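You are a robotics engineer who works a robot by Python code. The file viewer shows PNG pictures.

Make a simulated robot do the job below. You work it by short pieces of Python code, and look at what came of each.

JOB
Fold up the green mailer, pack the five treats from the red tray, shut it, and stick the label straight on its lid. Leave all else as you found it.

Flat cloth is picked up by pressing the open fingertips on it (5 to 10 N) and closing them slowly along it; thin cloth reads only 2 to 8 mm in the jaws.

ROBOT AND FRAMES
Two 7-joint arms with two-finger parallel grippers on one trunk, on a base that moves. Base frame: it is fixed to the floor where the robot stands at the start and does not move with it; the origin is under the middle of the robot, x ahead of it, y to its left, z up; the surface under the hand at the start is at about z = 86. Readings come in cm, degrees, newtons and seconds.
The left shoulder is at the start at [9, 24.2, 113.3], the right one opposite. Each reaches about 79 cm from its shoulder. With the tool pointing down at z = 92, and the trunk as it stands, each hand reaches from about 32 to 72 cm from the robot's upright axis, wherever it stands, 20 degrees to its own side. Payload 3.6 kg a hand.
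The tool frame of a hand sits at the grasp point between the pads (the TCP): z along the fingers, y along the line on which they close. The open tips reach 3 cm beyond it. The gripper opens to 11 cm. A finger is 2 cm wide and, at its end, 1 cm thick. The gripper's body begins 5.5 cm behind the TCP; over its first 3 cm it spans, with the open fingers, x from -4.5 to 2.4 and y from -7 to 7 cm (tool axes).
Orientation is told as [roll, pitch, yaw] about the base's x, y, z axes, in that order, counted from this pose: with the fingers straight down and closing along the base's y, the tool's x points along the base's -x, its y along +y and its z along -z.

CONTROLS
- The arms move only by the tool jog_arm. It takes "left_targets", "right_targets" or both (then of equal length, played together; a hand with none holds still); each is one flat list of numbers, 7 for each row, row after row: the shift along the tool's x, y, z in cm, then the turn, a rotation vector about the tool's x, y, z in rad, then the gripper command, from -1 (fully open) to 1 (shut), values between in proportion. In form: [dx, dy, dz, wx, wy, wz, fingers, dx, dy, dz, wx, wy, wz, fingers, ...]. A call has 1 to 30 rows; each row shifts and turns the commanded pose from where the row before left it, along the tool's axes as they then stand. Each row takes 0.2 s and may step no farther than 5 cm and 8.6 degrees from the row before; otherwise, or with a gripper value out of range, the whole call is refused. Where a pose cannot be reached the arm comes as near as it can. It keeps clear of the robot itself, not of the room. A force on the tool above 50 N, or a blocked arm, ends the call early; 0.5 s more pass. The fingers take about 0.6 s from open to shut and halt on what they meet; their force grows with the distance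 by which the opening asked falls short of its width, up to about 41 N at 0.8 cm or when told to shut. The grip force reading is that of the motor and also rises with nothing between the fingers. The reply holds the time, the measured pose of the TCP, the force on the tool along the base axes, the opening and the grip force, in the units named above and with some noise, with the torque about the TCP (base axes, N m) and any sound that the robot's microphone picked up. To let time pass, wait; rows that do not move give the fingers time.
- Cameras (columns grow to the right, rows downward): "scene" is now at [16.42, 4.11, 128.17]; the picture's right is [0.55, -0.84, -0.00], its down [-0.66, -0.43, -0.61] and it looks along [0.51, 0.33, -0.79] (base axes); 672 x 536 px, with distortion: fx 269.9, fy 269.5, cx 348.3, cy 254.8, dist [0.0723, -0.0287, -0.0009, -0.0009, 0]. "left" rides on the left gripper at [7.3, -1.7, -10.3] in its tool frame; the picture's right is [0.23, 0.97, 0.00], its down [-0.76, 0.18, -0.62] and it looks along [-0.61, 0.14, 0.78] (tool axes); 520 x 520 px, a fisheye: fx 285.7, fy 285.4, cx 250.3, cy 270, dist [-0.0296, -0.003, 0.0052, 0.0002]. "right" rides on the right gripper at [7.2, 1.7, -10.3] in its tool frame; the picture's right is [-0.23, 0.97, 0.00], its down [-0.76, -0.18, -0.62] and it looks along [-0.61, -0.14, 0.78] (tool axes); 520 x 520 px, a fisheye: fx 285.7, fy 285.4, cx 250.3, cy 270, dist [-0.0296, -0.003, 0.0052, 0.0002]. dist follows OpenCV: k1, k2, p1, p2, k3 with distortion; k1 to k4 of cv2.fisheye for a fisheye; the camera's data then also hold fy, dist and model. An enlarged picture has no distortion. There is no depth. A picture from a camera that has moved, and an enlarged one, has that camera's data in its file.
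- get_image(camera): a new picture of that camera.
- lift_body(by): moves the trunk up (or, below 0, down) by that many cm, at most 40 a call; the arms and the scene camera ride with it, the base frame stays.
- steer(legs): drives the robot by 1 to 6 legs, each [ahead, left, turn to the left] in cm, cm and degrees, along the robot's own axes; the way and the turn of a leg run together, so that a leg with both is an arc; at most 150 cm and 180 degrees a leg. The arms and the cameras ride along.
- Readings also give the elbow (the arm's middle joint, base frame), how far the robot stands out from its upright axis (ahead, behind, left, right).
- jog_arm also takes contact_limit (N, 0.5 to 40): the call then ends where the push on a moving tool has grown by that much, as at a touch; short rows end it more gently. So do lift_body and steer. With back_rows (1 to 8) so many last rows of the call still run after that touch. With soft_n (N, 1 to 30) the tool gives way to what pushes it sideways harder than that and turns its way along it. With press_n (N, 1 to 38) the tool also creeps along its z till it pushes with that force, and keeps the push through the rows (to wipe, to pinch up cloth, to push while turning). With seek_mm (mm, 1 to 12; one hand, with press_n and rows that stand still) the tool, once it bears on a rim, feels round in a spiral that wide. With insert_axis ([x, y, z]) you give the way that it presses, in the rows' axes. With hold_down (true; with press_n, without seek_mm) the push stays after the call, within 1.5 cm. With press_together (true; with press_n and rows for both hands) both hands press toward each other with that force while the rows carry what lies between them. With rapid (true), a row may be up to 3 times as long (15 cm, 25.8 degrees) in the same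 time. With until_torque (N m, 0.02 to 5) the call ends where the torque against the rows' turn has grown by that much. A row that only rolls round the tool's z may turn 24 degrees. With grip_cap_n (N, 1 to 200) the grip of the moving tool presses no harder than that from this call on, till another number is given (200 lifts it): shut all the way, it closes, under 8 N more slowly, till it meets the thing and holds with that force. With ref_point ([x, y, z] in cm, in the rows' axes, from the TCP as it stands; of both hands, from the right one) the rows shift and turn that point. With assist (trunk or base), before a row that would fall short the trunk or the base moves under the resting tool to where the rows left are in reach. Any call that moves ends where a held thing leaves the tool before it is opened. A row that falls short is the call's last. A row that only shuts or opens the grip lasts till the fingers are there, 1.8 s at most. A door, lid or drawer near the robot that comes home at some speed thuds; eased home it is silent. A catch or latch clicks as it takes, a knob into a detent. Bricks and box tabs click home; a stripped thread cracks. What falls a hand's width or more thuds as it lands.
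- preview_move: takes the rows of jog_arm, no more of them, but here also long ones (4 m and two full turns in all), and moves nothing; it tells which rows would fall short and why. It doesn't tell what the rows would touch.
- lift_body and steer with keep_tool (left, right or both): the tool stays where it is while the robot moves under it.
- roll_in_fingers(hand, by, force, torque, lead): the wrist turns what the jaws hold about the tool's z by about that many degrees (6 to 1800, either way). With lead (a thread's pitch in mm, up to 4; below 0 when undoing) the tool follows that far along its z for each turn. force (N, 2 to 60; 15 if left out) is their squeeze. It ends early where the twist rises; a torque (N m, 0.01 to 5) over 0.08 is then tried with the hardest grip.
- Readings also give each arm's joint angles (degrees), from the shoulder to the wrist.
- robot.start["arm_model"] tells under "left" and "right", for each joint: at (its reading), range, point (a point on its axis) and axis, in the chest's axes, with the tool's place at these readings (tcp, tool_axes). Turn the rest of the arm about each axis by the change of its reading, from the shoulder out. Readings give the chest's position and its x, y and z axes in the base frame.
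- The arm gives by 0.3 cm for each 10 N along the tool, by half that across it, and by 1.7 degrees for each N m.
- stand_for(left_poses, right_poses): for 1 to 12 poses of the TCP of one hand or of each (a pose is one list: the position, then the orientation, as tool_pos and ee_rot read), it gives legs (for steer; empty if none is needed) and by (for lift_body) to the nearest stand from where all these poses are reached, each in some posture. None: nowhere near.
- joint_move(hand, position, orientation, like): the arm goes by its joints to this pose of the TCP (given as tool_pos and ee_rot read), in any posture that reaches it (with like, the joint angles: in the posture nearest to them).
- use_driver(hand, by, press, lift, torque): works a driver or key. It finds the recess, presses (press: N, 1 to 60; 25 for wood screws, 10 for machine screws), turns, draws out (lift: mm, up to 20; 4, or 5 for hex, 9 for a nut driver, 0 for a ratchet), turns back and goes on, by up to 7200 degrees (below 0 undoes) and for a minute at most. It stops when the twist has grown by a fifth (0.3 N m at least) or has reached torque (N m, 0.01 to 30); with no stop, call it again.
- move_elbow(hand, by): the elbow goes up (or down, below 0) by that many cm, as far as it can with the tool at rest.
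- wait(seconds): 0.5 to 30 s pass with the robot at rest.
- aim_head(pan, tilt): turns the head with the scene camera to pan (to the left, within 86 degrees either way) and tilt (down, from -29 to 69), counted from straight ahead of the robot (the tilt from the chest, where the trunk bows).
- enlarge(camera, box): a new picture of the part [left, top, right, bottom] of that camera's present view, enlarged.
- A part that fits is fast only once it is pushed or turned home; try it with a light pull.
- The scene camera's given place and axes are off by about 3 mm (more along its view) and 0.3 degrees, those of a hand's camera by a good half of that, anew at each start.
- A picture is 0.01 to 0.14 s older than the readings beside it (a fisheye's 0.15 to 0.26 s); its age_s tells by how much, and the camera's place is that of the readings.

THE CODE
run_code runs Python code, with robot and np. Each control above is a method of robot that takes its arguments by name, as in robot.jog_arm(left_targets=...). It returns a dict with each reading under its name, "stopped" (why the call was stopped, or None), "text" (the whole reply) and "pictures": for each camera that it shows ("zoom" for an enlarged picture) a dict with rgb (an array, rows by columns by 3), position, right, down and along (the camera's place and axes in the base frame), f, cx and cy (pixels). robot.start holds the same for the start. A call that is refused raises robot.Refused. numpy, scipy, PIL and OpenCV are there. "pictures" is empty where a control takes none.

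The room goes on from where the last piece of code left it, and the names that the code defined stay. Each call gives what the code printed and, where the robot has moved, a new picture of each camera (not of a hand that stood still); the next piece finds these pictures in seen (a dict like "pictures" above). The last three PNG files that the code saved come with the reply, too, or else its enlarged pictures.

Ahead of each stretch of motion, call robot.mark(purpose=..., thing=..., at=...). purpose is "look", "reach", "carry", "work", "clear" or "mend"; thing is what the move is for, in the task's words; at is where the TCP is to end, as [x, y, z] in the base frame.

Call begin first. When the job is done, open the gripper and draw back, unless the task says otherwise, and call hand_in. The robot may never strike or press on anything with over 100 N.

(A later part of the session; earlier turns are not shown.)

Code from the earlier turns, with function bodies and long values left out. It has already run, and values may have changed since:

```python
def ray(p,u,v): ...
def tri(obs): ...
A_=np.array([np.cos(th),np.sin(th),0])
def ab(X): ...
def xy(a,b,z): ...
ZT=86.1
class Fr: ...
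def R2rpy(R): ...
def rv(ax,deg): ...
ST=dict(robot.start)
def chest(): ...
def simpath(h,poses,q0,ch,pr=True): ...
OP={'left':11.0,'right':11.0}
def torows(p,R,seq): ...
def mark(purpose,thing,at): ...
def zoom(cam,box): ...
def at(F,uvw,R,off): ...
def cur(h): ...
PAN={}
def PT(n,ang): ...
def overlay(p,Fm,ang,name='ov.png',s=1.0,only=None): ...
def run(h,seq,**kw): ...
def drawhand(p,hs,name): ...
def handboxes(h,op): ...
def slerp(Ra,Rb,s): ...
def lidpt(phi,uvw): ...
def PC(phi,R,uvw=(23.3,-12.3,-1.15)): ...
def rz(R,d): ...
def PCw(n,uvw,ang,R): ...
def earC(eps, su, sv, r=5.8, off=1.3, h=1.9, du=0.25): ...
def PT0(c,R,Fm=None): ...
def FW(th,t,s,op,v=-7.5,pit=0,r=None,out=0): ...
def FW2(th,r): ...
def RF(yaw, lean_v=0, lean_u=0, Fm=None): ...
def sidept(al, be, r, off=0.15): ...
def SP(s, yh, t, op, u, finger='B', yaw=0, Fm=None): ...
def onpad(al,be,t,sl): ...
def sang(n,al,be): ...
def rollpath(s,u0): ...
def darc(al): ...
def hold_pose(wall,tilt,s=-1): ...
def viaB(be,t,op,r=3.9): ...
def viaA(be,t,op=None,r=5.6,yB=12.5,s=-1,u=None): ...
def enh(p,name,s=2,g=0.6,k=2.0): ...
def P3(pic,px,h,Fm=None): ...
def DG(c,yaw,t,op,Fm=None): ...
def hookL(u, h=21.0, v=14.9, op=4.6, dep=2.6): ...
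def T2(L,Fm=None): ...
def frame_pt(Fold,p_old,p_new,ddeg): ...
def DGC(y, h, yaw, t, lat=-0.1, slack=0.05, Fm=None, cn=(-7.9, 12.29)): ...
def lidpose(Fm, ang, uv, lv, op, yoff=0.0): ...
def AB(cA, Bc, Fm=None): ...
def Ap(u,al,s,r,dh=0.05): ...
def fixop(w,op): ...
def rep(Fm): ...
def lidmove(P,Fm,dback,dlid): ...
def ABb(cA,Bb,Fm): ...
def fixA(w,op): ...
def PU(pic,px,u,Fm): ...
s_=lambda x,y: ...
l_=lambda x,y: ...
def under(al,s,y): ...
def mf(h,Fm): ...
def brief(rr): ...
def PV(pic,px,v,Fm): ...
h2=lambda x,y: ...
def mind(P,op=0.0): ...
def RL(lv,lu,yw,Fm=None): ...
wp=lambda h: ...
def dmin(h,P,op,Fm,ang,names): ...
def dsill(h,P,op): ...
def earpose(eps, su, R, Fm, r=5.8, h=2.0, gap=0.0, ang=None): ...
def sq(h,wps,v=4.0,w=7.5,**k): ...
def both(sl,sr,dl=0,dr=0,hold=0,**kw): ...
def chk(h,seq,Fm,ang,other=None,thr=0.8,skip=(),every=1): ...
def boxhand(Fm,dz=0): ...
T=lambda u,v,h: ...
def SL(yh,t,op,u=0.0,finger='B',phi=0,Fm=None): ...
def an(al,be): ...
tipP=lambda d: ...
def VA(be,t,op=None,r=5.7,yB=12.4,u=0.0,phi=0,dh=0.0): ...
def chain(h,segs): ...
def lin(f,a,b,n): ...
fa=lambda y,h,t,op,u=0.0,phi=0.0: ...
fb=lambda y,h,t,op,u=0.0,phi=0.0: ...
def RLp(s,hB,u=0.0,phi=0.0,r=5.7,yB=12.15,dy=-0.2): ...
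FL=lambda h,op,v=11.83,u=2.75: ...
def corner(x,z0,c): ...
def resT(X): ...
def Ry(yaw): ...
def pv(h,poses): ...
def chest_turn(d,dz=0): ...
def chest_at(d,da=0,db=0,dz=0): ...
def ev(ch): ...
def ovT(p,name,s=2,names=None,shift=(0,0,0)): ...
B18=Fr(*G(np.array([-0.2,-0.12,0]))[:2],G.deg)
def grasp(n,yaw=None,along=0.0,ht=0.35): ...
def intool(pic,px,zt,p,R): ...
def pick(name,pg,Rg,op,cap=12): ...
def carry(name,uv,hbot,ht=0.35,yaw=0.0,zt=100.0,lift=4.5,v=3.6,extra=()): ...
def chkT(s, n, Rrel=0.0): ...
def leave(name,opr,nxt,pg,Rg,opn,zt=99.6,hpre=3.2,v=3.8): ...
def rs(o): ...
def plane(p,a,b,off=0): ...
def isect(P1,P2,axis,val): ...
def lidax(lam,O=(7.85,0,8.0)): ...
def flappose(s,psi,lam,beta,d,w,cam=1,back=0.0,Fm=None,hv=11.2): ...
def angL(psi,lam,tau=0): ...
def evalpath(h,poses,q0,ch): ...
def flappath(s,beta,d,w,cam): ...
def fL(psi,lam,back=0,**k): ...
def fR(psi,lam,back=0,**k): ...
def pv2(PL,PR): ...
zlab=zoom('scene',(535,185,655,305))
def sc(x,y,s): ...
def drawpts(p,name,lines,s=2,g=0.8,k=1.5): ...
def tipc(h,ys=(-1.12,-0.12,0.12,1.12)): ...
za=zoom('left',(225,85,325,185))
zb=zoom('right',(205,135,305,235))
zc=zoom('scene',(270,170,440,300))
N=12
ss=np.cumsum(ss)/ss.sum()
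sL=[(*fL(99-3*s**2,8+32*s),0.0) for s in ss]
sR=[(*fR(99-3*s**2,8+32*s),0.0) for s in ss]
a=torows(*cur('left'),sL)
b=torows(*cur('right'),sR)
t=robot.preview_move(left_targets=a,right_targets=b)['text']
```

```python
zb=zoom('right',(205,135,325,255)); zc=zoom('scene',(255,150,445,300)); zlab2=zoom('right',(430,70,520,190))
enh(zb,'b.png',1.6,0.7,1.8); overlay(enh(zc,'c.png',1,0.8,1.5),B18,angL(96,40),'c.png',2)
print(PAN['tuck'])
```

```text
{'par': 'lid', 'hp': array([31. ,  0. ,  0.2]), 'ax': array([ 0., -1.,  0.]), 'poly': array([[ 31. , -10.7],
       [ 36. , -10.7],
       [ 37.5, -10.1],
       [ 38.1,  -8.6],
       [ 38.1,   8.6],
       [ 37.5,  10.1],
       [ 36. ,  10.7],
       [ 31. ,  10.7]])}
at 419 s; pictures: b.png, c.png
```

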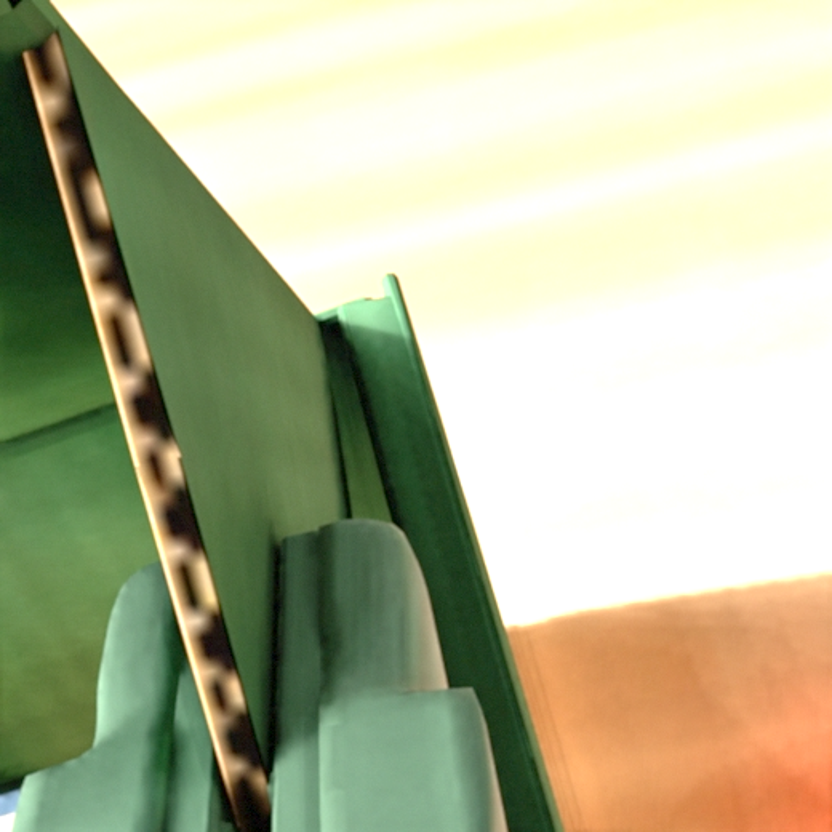

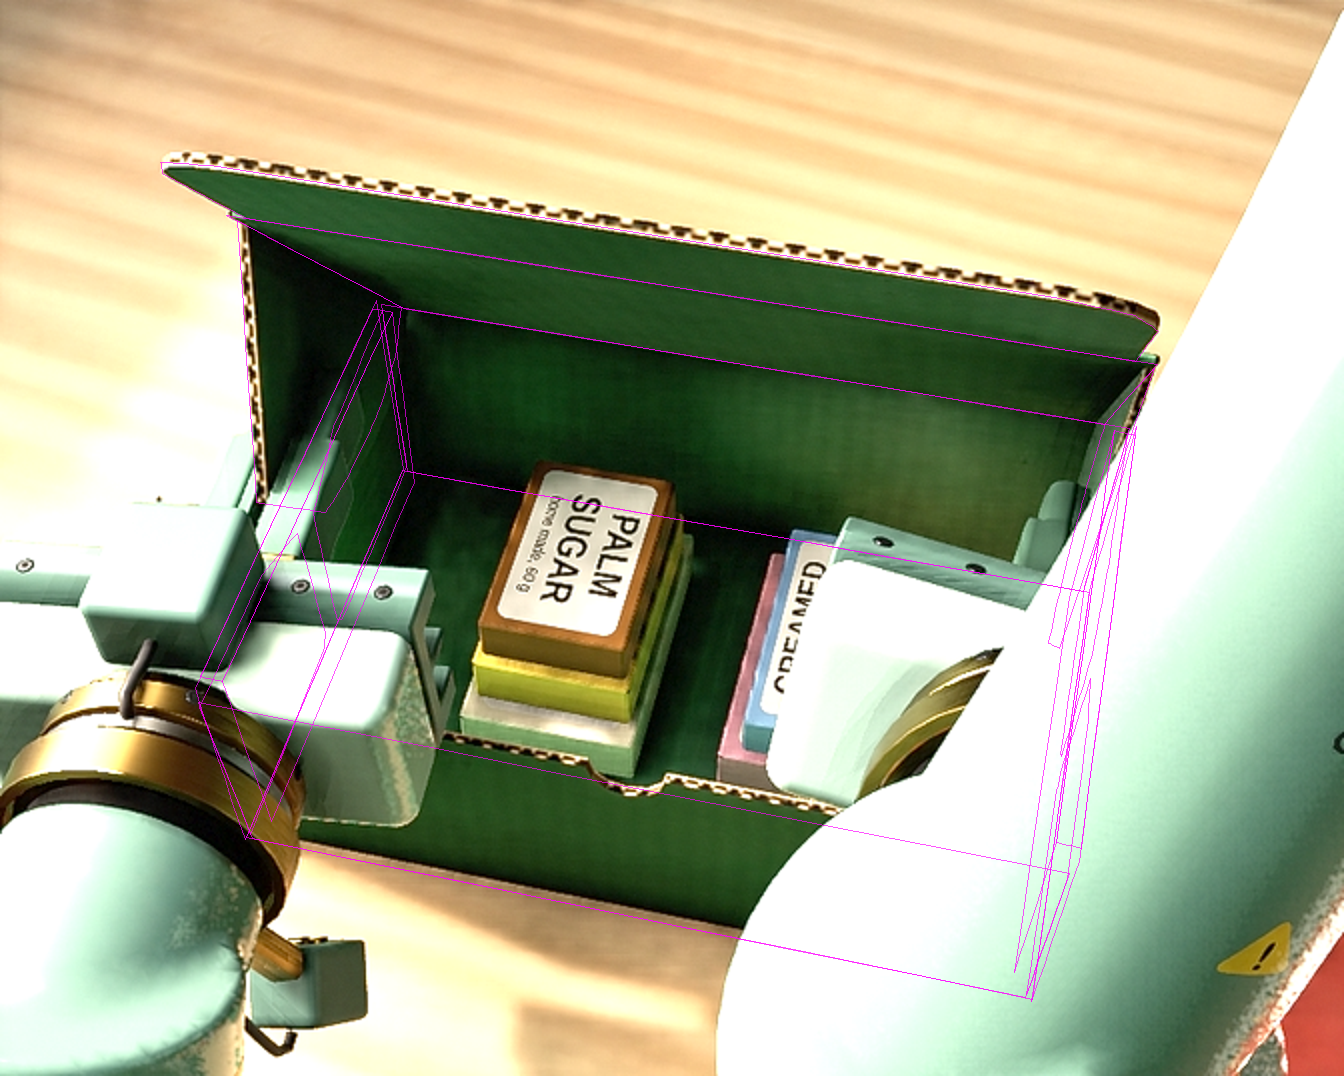

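```python
def bpz(p,px,z):
    d=ray(p,*px); o=np.array(p['position'],float); return o+d*(z-o[2])/d[2]
bl=[bpz(zlab,h2(*q),ZT) for q in[(247,690),(778,830)]]
print('bottom front corners',[np.round(ab(x),2) for x in bl])
# height from the vertical edges
for b0,q in zip(bl,[(437,512),(1030,658)]):
    d=ray(zlab,*h2(*q)); o=np.array(zlab['position'],float); t=(b0-o)[:2]@d[:2]/(d[:2]@d[:2]); X=o+t*d; print('top',np.round(ab(X),2),np.round(X-b0,2))
LC=[(507,279),(867,361),(960,755),(555,651)]
for z in(93,94,95,96):
    X=[bpz(zlab,h2(*q),z) for q in LC]; print(z,[np.round(ab(x)[:2],2) for x in X],np.round([np.linalg.norm(X[i]-X[(i+1)%4]) for i in range(4)],2))
enh(zlab2,'b.png',2,0.8,1.2)
```

```text
bottom front corners [array([ 55.88, -24.09,  86.1 ]), array([ 55.86, -35.7 ,  86.1 ])]
top [ 55.86 -24.12  93.28] [-0.03 -0.03  7.18]
top [ 55.9  -35.66  93.24] [0.04 0.03 7.14]
93 [array([ 64.41, -26.48]), array([ 64.42, -34.11]), array([ 52.88, -34.  ]), array([ 52.9 , -26.37])] [ 7.63 11.54  7.63 11.51]
94 [array([ 63.16, -25.76]), array([ 63.17, -33.21]), array([ 51.89, -33.11]), array([ 51.92, -25.65])] [ 7.46 11.28  7.46 11.24]
95 [array([ 61.91, -25.04]), array([ 61.92, -32.32]), array([ 50.9 , -32.21]), array([ 50.93, -24.93])] [ 7.28 11.02  7.28 10.98]
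96 [array([ 60.66, -24.32]), array([ 60.66, -31.42]), array([ 49.91, -31.32]), array([ 49.94, -24.21])] [ 7.11 10.75  7.11 10.72]
at 419 s; pictures: b.png
```

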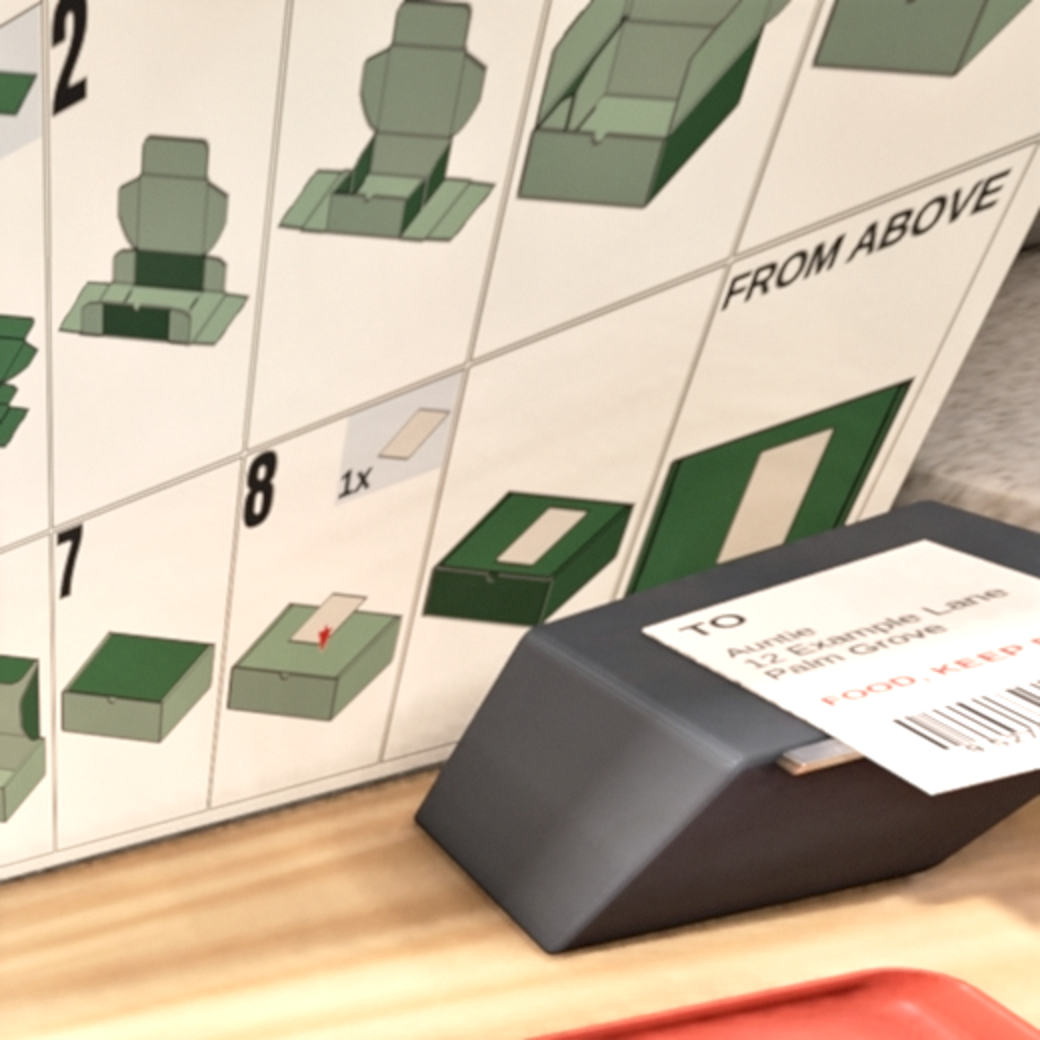

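```python
def T3(L):
    X=tri(L); return X[0] if isinstance(X,tuple) else X
for nm,qs,qr in[('far left',(507,279),(642,630)),('far right',(867,361),(926,541)),('near left',(555,651),(933,794)),('bar left top front',(478,552),(790,766)),('foot',(247,690),(552,952))]:
    print(nm,np.round(ab(T3([(zlab,*h2(*qs)),(zlab2,*h2(*qr))])),2))
print(np.degrees(np.arctan2(A_[1],A_[0])))
def RU(yaw,lean):   # closing in the u-h plane; lean toward the robot
    return RF(yaw,0,lean,B18)
print(R2rpy(RU(90,0)),R2rpy(RU(-90,0)), B18.R.T@RU(90,0), B18.R.T@RU(-90,0))
FT=Fr(0,0,np.degrees(np.arctan2(A_[1],A_[0])))
p,R=cur('right')
for yaw in(90,-90):
    print('yaw',yaw)
    P=[fR(96,40,5),(B18(np.array([-8,-17,24.])),slerp(R,RU(yaw,0),0.55)),(B18(np.array([-1,-3,28.])),RU(yaw,0)),(B18(np.array([-2,-3,19.])),RU(yaw,2)),(B18(np.array([-6,-3,13.])),RU(yaw,30)),(B18(np.array([-4,-3,11.])),RU(yaw,0)),(B18(np.array([-4,-8,18.])),RU(yaw,10)),
       (xy(46,-30,97),RF(yaw,0,70,FT)),(xy(52,-30,94),RF(yaw,0,70,FT)),(xy(48,-30,101),RF(yaw,0,70,FT)),(B18(np.array([-7,0,13.])),RU(yaw,70)),(B18(np.array([-6,0,10.])),RU(yaw,70))]
    simpath('right',P,ST['right_joint angles'],chest())
```

```text
far left [ 63.09 -25.71  94.07]
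far right [ 63.01 -33.1   94.12]
near left [ 51.95 -25.67  93.98]
bar left top front [ 54.58 -24.58  93.76]
foot [ 55.18 -23.62  87.  ]
-12.7
[ 0.    0.   83.88] [  0.     0.   -96.12] [[-0. -1.  0.]
 [-1.  0.  0.]
 [ 0.  0. -1.]] [[-0.  1.  0.]
 [ 1.  0.  0.]
 [ 0.  0. -1.]]
yaw 90
right err 0.0 max 0.0 [ 131.  -21. -138.  131. -160.  108.  140.] elbow [ 29.  -2. 136.] wrist [ 20.   5. 110.]
right err 0.0 max 0.0 [ 132.   21. -115.  129. -125.  103.  134.] elbow [ 35. -23. 139.] wrist [ 29.   3. 126.]
right err 0.0 max 0.0 [ 118.    7. -100.   77. -101.  106.  132.] elbow [ 37. -14. 133.] wrist [ 44.  14. 133.]
right err 0.0 max 0.0 [ 109.    9. -103.   86. -108.   96.  144.] elbow [ 39. -15. 128.] wrist [ 42.  14. 124.]
right err 0.0 max 0.0 [  99.    8. -105.  109. -154.  106.  171.] elbow [ 39. -14. 123.] wrist [ 29.  12. 116.]
right err 0.0 max 0.0 [  92.   10.  -95.   88. -126.  101.  145.] elbow [ 40. -15. 119.] wrist [ 41.  13. 116.]
right err 0.0 max 0.0 [ 101.   20.  -94.  105. -130.  105.  150.] elbow [ 40. -21. 124.] wrist [ 38.   8. 123.]
right err 12.1 max 12.1 [ 124.  101. -146.  118. -163.   18.  171.] elbow [ 14. -52. 118.] wrist [ 36. -38. 106.]
right err 16.6 max 16.6 [ 137.   88. -146.  112. -163.   26.  171.] elbow [ 20. -50. 122.] wrist [ 44. -35. 114.]
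right err 11.6 max 11.6 [ 131.   94. -146.  121. -163.   35.  171.] elbow [ 18. -51. 120.] wrist [ 39. -34. 110.]
right err 7.6 max 11.3 [ 110.  -20. -122.   96. -163.  123.  171.] elbow [ 32.  -1. 127.] wrist [ 22.  20. 110.]
right err 8.2 max 8.2 [ 105.  -22. -125.   90. -163.  120.  171.] elbow [ 32.  -0. 125.] wrist [ 23.  21. 107.]
yaw -90
right err 0.0 max 0.0 [ 131.  -21. -138.  131. -160.  108.  140.] elbow [ 29.  -2. 136.] wrist [ 20.   5. 110.]
right err 0.0 max 0.7 [ 159.   21. -146.  141. -122.   38.   69.] elbow [ 27. -26. 147.] wrist [ 30.  -7. 126.]
right err 0.0 max 0.0 [ 137.   -2. -130.   77.  -61.   83.  -52.] elbow [ 32. -12. 141.] wrist [ 44.  14. 133.]
right err 0.0 max 0.0 [ 131.   -3. -133.   86.  -64.   66.  -38.] elbow [ 34. -10. 138.] wrist [ 42.  14. 124.]
right err 0.0 max 0.0 [ 142.  -22. -143.  109. -101.   39.   31.] elbow [ 26.  -2. 140.] wrist [ 29.  12. 116.]
right err 0.0 max 0.0 [ 123.   -5. -137.   88.  -67.   57.  -30.] elbow [ 35.  -9. 134.] wrist [ 41.  13. 116.]
right err 0.0 max 0.0 [ 139.    1. -138.  105.  -72.   51.  -20.] elbow [ 32. -13. 141.] wrist [ 38.   8. 123.]
right err 4.8 max 6.5 [ 147.  146. -146.  136. -163.   47.  -80.] elbow [ -0. -43. 101.] wrist [ 27. -35. 107.]
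right err 9.0 max 9.0 [ 156.  146. -146.  131. -163.   57.  -88.] elbow [  3. -42.  99.] wrist [ 31. -36. 108.]
right err 3.7 max 6.1 [ 156.  146. -146.  137. -163.   56.  -86.] elbow [  3. -42. 100.] wrist [ 29. -34. 109.]
right err 44.3 max 44.3 [ 169.  146. -146.  143. -163.  114. -114.] elbow [  9. -40.  98.] wrist [ 30. -32. 115.]
right err 44.5 max 44.5 [ 169.  146. -146.  143. -163.  115. -115.] elbow [  9. -40.  98.] wrist [ 30. -32. 115.]
at 419 s; pictures: none, as the robot has not moved
```

```python
def dirv(th): t=np.radians(th); return np.array([-np.sin(t),0,np.cos(t)])
def apex(lam,O=(7.85,0,8.0)): return np.array(O)+15.3*dirv(lam)
VT=-2.0
def tuckpose(th,lean,op,t=4.5,gap=0.0,lam=40):
    R=RU(90,lean); Rl=B18.R.T@R; n=dirv(th-90)       # outer normal of the tuck
    c=apex(lam)+t*dirv(th)+n*(0.15+gap+0.4*abs(n@Rl[:,1]))+[0,VT,0]
    return at(B18,c,R,(0,op/2+0.5,3.0)),R
def reargap(P,op,lam):
    X=B18.inv(P[0]+P[1]@np.array([0,-op/2-0.1,3.0])); return round(float((X-apex(lam))@dirv(lam-90)-0.15),2),round(float(-(X-apex(lam))@dirv(lam)),2)
for th in(90,110,120,130,140,143,148):
    print(th,[reargap(tuckpose(th,-6,op,4.3),op,40) for op in(5.0,5.5,6.0)])
p,R=cur('right'); OPT=6.0
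P0=tuckpose(40,0,OPT,4.6,1.2)
wR=[(*fR(94,40,4.8),2.6),(B18(np.array([-10.5,-15.5,22.])),slerp(R,P0[1],0.35),3.5),(B18(np.array([-5,-13,30.])),slerp(R,P0[1],0.75),5.0),(P0[0]+[0.3,-1.5,2.8],P0[1],OPT),(*P0,OPT)]
o=OP['right']; OP['right']=2.6; sR=sq('right',wR,v=3.5,w=7.8); OP['right']=o; print(len(sR))
chk('right',sR,B18,angL(90,40),other=(*cur('left'),0.3),thr=1.6)
pv('right',[w[:2] for w in wR]+[tuckpose(th,-6*(th-40)/100,OPT) for th in(60,90,120,143)])
```

```text
90 [(0.57, 1.12), (0.92, 1.48), (1.26, 1.84)]
110 [(-0.19, 2.25), (0.16, 2.61), (0.51, 2.97)]
120 [(-0.43, 2.9), (-0.08, 3.26), (0.27, 3.62)]
130 [(-0.56, 3.59), (-0.21, 3.95), (0.13, 4.31)]
140 [(-0.58, 4.3), (-0.23, 4.66), (0.12, 5.02)]
143 [(-0.56, 4.52), (-0.21, 4.88), (0.13, 5.23)]
148 [(-0.51, 4.87), (-0.16, 5.23), (0.19, 5.59)]
18
  right 0 [ -5.3 -10.5  14.8] ['fA/flapR 0.5', 'sA/flapR 0.8']
  right 1 [ -7.8 -10.5  15.8] ['fA/flapR 0.9']
  right 17 [-0.2 -2.  27.3] ['fA/tuck 1.4']
right hand would fall short: row 1 (row 1: the arm would meet the robot's body; short by 0.5 cm and 0.0 degrees; another posture of the arm reaches the last pose; with assist the robot looks for a place from which the rows are in reach)
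at 419 s; pictures: scene
```

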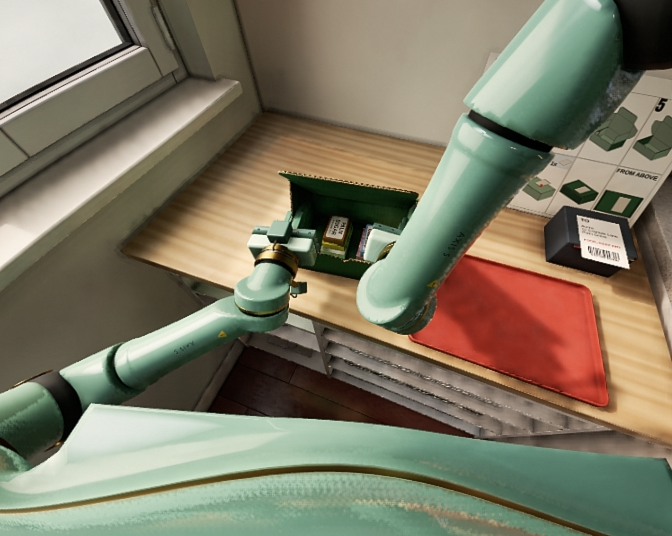

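```python
Rl=B18.R.T@R
R1=B18.R@rv([0,1,0],17)@B18.R.T@fR(93,40)[1]
print(np.round(B18.R.T@R1[:,2],2))
O,ed,en=lidax(40)
t1=O+11.9*ed+7.9*en+[0,-10.9,0]
wR=[(at(B18,t1,R1,(0,0,3)),R1,2.8),(B18(np.array([-10,-18,22.])),slerp(R1,P0[1],0.25),3.5),(B18(np.array([-5,-14,30.])),slerp(R1,P0[1],0.7),5.0),(P0[0]+[0.3,-1.5,2.8],P0[1],OPT),(*P0,OPT)]
o=OP['right']; OP['right']=2.8; sR=sq('right',wR,v=3.5,w=7.8); OP['right']=o; print(len(sR))
chk('right',sR,B18,angL(90,40),other=(*cur('left'),0.3),thr=1.8)
pv('right',[w[:2] for w in sR]+[tuckpose(th,-6*(th-40)/100,OPT) for th in(60,90,120,143)])
_=simpath('right',[w[:2] for w in wR]+[tuckpose(th,-6*(th-40)/100,OPT) for th in(60,90,120,143)],ST['right_joint angles'],chest())
```

```text
[ 0.77 -0.02 -0.64]
18
  right 0 [ -4.7 -10.5  14.2] ['fA/flapR 0.7', 'sA/flapR 0.7']
  right 1 [ -6.3 -10.6  14. ] ['fA/flapR 0.9', 'fB/flapR 1.8', 'sA/flapR 1.6']
  right 2 [ -7.9 -10.8  14. ] ['fA/flapR 1.1', 'fB/flapR 1.7']
  right 3 [ -9.  -12.   14.9] ['fB/flapR 1.1']
  right 17 [-0.2 -2.  27.3] ['fA/tuck 1.4']
every row is in reach
right err 0.0 max 0.0 [ 129.   -7. -136.  131. -153.   91.  132.] elbow [ 33.  -8. 137.] wrist [ 23.   4. 112.]
right err 0.0 max 0.0 [ 139.   16. -125.  141. -132.   91.  129.] elbow [ 33. -21. 142.] wrist [ 25.  -1. 123.]
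right err 0.0 max 0.0 [ 137.   21. -113.  109. -100.   98.  122.] elbow [ 34. -23. 141.] wrist [ 36.   5. 134.]
right err 0.0 max 0.0 [ 125.    6. -109.   73.  -90.  102.  128.] elbow [ 36. -14. 136.] wrist [ 45.  13. 135.]
right err 0.0 max 0.0 [ 122.    4. -109.   74.  -91.   99.  131.] elbow [ 36. -13. 135.] wrist [ 45.  15. 132.]
right err 0.0 max 0.0 [ 121.    5. -108.   79.  -91.   96.  137.] elbow [ 37. -13. 134.] wrist [ 43.  15. 130.]
right err 0.0 max 0.0 [ 118.    5. -109.   81.  -91.   94.  139.] elbow [ 37. -13. 133.] wrist [ 43.  15. 128.]
right err 0.0 max 0.0 [ 115.    5. -110.   78.  -91.   93.  137.] elbow [ 38. -13. 131.] wrist [ 44.  15. 126.]
right err 0.0 max 0.0 [ 113.    4. -111.   75.  -91.   94.  134.] elbow [ 38. -12. 130.] wrist [ 46.  15. 124.]
at 419 s; pictures: scene
```

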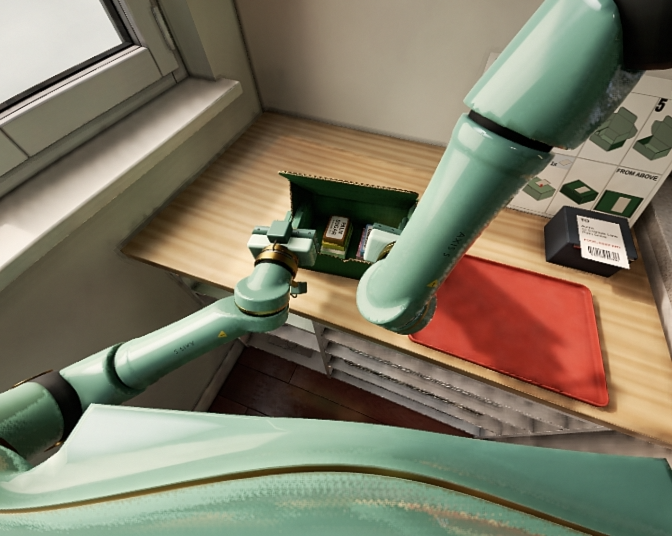

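```python
mark('clear','mailer lid side flap',p)
r=run('right',[(p,R,2.8)])
zb=zoom('right',(190,120,330,260)); enh(zb,'b.png',1.6,0.7,1.8)
```

```text
t 419.8 stopped: None
  right [42.24, -3.53, 100.35] [-10.1, 66.4, 160.1] F [0.1, -0.3, 0.4] T [0.0, 0.0, 0.0] op 2.85 gf 0.1 
     q [127.2, -17.5, -145.2, 124.8, -164.0, 102.2, 139.7] elb [ 31.  -3. 134.]
  * left_mean force [1.83, 0.51, 3.6]
  * right_mean force [0.09, -0.46, -0.89]
  * stops so far 2, the hardest at 58 N
   miss [ 0.11 -0.13 -0.07]
at 420 s; pictures: scene, right, b.png
```

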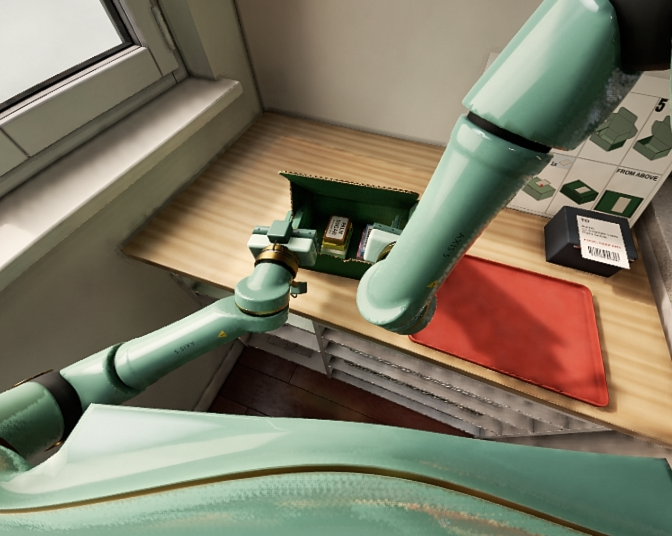

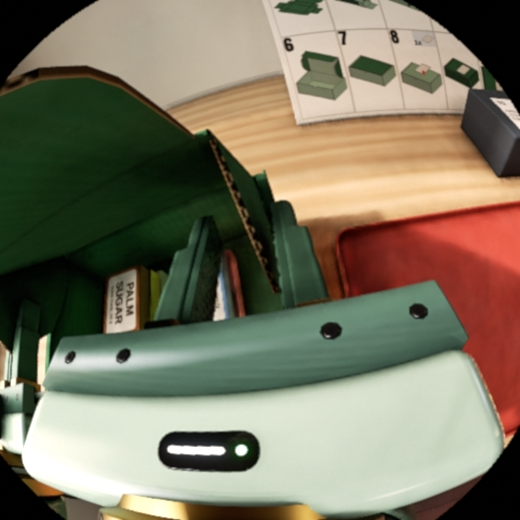

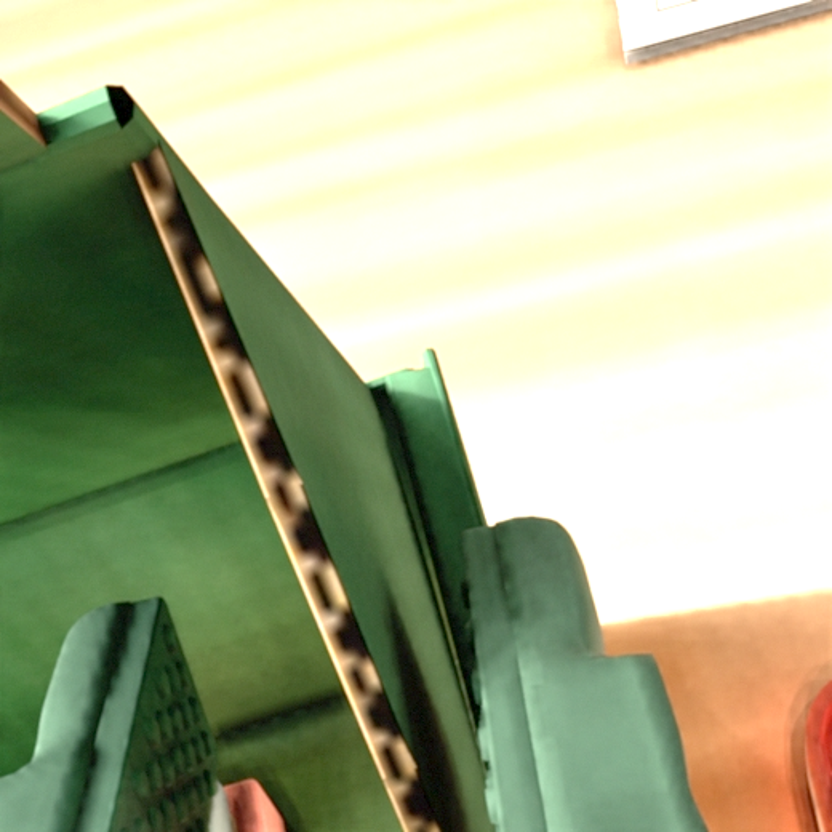

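```python
t1=O+11.9*ed+8.8*en+[0,-11.2,0]
wR=[(at(B18,t1,R1,(0,0,3)),R1,2.8),(B18(np.array([-10.5,-18,22.])),slerp(R1,P0[1],0.25),3.5),(B18(np.array([-5,-14,30.])),slerp(R1,P0[1],0.7),5.0),(P0[0]+[0.5,-1.5,2.8],P0[1],OPT),(*P0,OPT)]
sR=sq('right',wR,v=3.5,w=7.8); print(len(sR))
chk('right',sR,B18,angL(90,40),other=(*cur('left'),0.3),thr=1.8)
t=robot.preview_move(right_targets=torows(*cur('right'),sR))['text']; print(t)
if 'every row' in t:
    mark('reach','mailer tuck flap',P0[0]); r=run('right',sR)
```

```text
18
  right 0 [ -4.9 -10.6  14. ] ['fA/flapR 0.7', 'fB/flapR 1.8', 'sA/flapR 0.7']
  right 1 [ -6.7 -10.8  13.5] ['fA/flapR 1.1', 'fB/flapR 1.6']
  right 2 [ -8.6 -11.1  13.4] ['fA/flapR 1.6', 'fB/flapR 1.5']
  right 3 [ -9.6 -12.3  14.4] ['fB/flapR 1.4']
  right 17 [-0.2 -2.  27.3] ['fA/tuck 1.4']
every row is in reach
t 423.7 stopped: None
  right [46.75, 4.71, 113.39] [0.5, 0.0, 84.1] F [-1.1, 0.7, 0.4] T [0.0, -0.04, 0.01] op 5.94 gf 0.0 
     q [121.6, 3.9, -108.5, 73.0, -91.4, 99.7, 130.7] elb [ 36. -13. 135.]
  * stops so far 2, the hardest at 58 N
   miss [-0.01  0.06 -0.02]
at 424 s; pictures: scene, right
```

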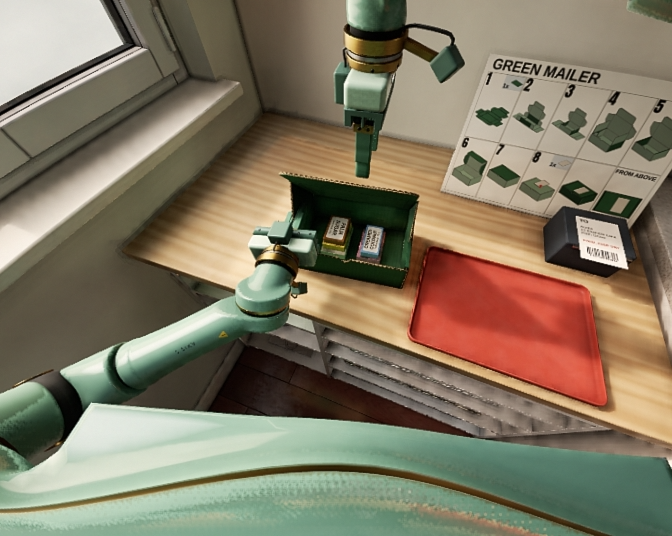

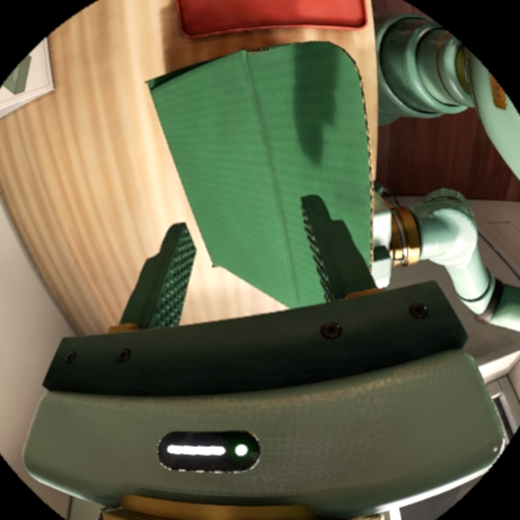

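```python
zc=zoom('scene',(265,150,435,300)); zr=zoom('right',(130,20,400,290))
overlay(enh(zc,'c.png',1,0.8,1.5),B18,angL(90,40),'c.png',2); overlay(enh(zr,'b.png',1,0.8,1.3),B18,angL(90,40),'b.png',2,only=('lid','tuck'))
print('apex R',T2([(seen['right'],245,51),(seen['scene'],418.5,197)],B18),apex(40))
```

```text
apex R [ -1.9  -11.11  20.53] [-1.98  0.   19.72]
at 424 s; pictures: c.png, b.png
```

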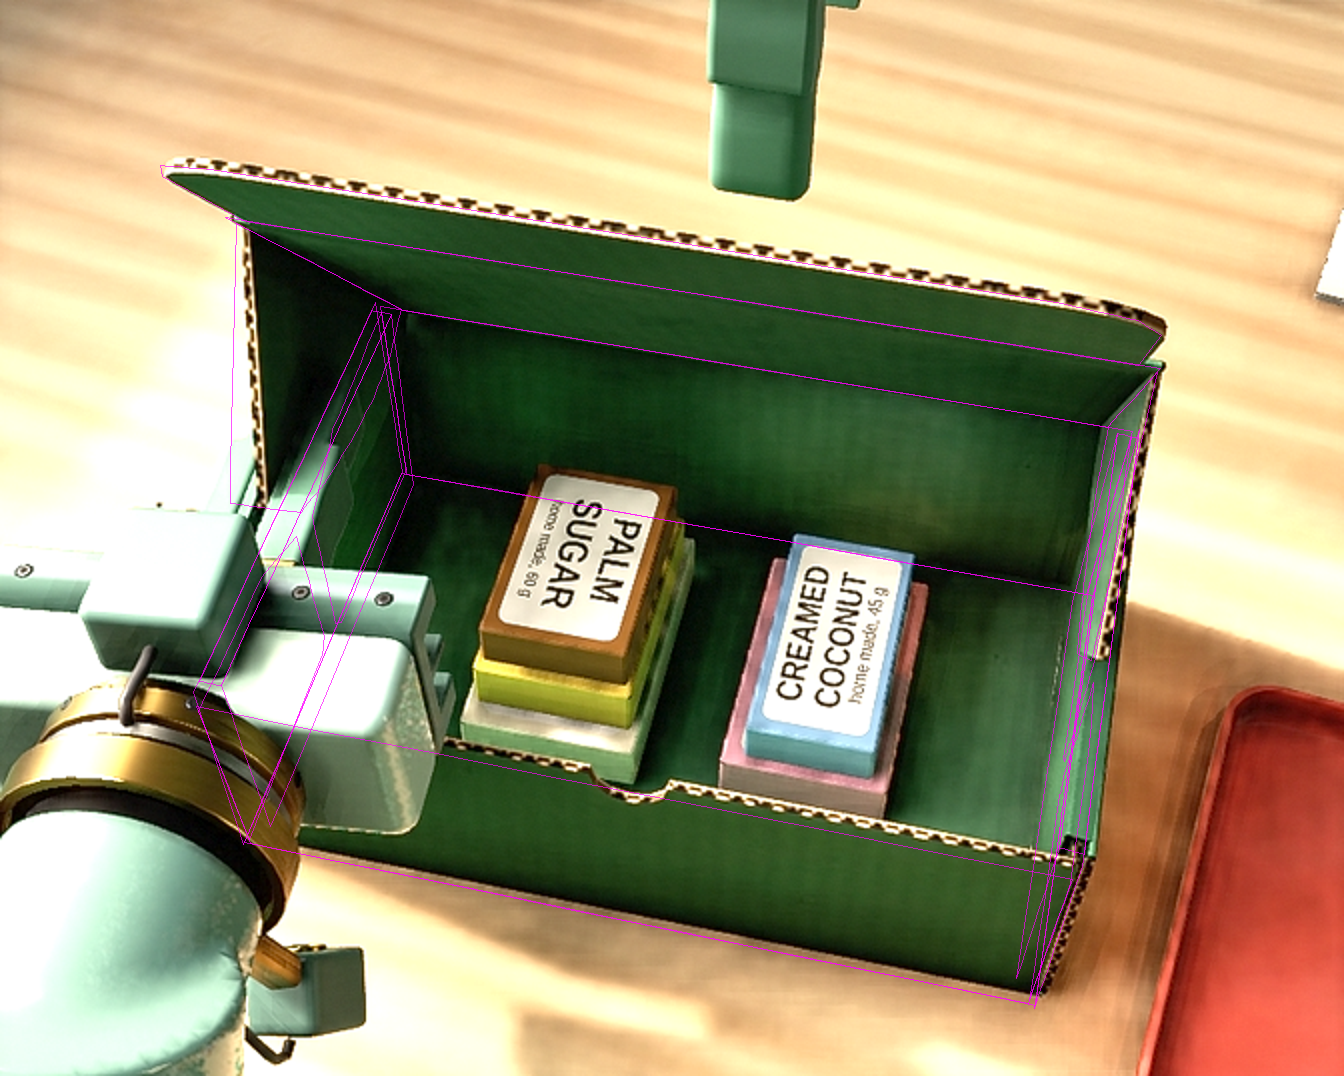

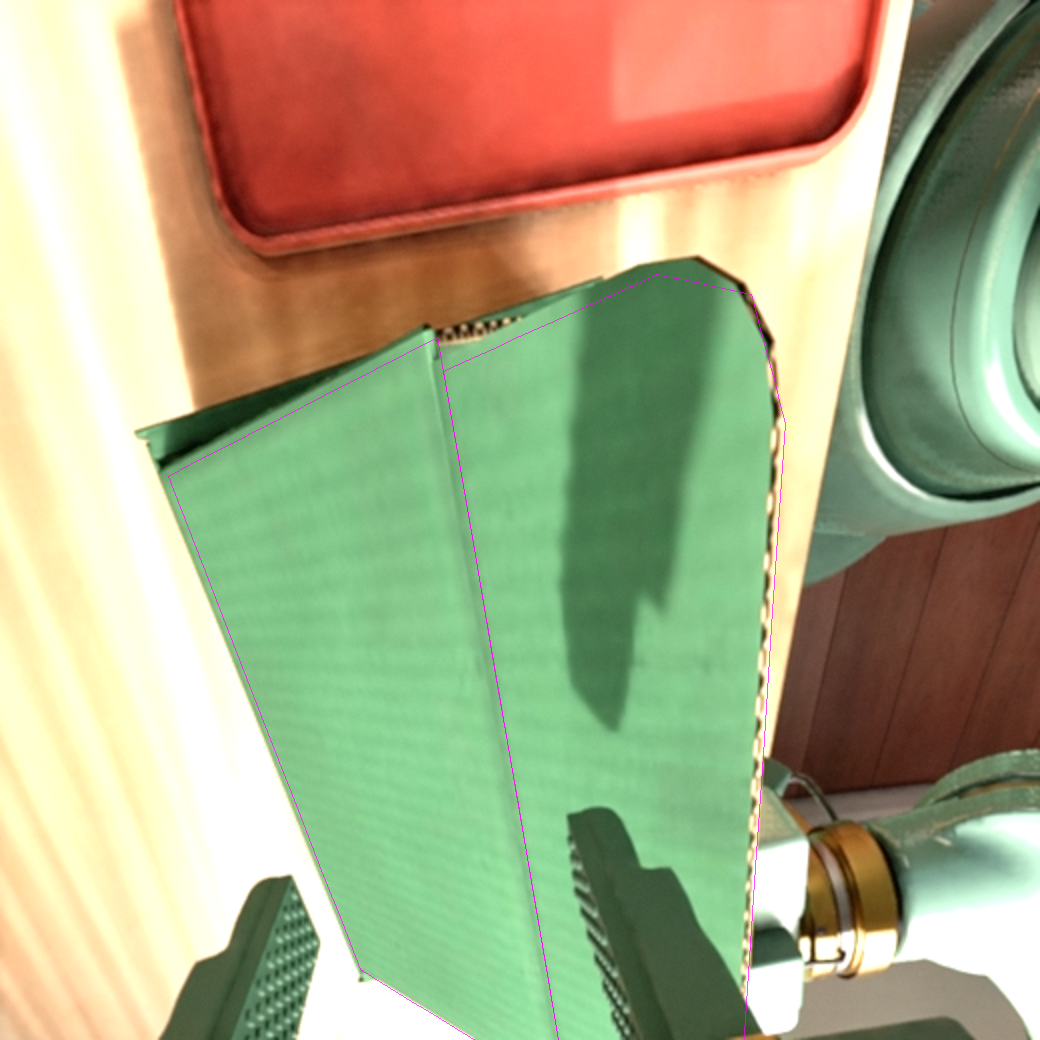

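```python
ths=[40,47,55,64,73,82,91,100,109,118,126,133,139,143]
sR=[(*tuckpose(th,-6*(th-40)/103,OPT,4.6-0.3*(th-40)/103,0.3 if th==40 else 0),OPT) for th in ths]
print([reargap(s[:2],OPT,40)[0] for s in sR])
mark('work','mailer tuck flap',sR[-1][0]); r=run('right',sR+[sR[-1]]*2,contact_limit=14)
zc=zoom('scene',(265,150,435,300)); zr=zoom('right',(130,20,400,290))
overlay(enh(zc,'c.png',1,0.8,1.5),B18,angL(90,40,103),'c.png',2); overlay(enh(zr,'b.png',1,0.8,1.3),B18,angL(90,40,103),'b.png',2,only=('lid','tuck'))
```

```text
[5.66, 4.74, 4.02, 3.25, 2.52, 1.86, 1.33, 0.93, 0.6, 0.35, 0.21, 0.14, 0.12, 0.13]
t 428.2 stopped: None
  right [45.63, 4.78, 105.32] [7.1, -0.1, 84.1] F [-3.0, 0.3, 3.3] T [0.0, 0.22, 0.01] op 5.97 gf 1.9 
     q [112.1, 4.0, -109.9, 73.8, -91.1, 94.7, 133.0] elb [ 38. -12. 130.]
  * left_mean force [0.83, 0.1, 0.74]
  * right_mean force [-3.01, -0.02, 4.58]
  * stops so far 2, the hardest at 58 N
   miss [-0.13  0.02  0.02]
at 428 s; pictures: scene, right, c.png, b.png
```

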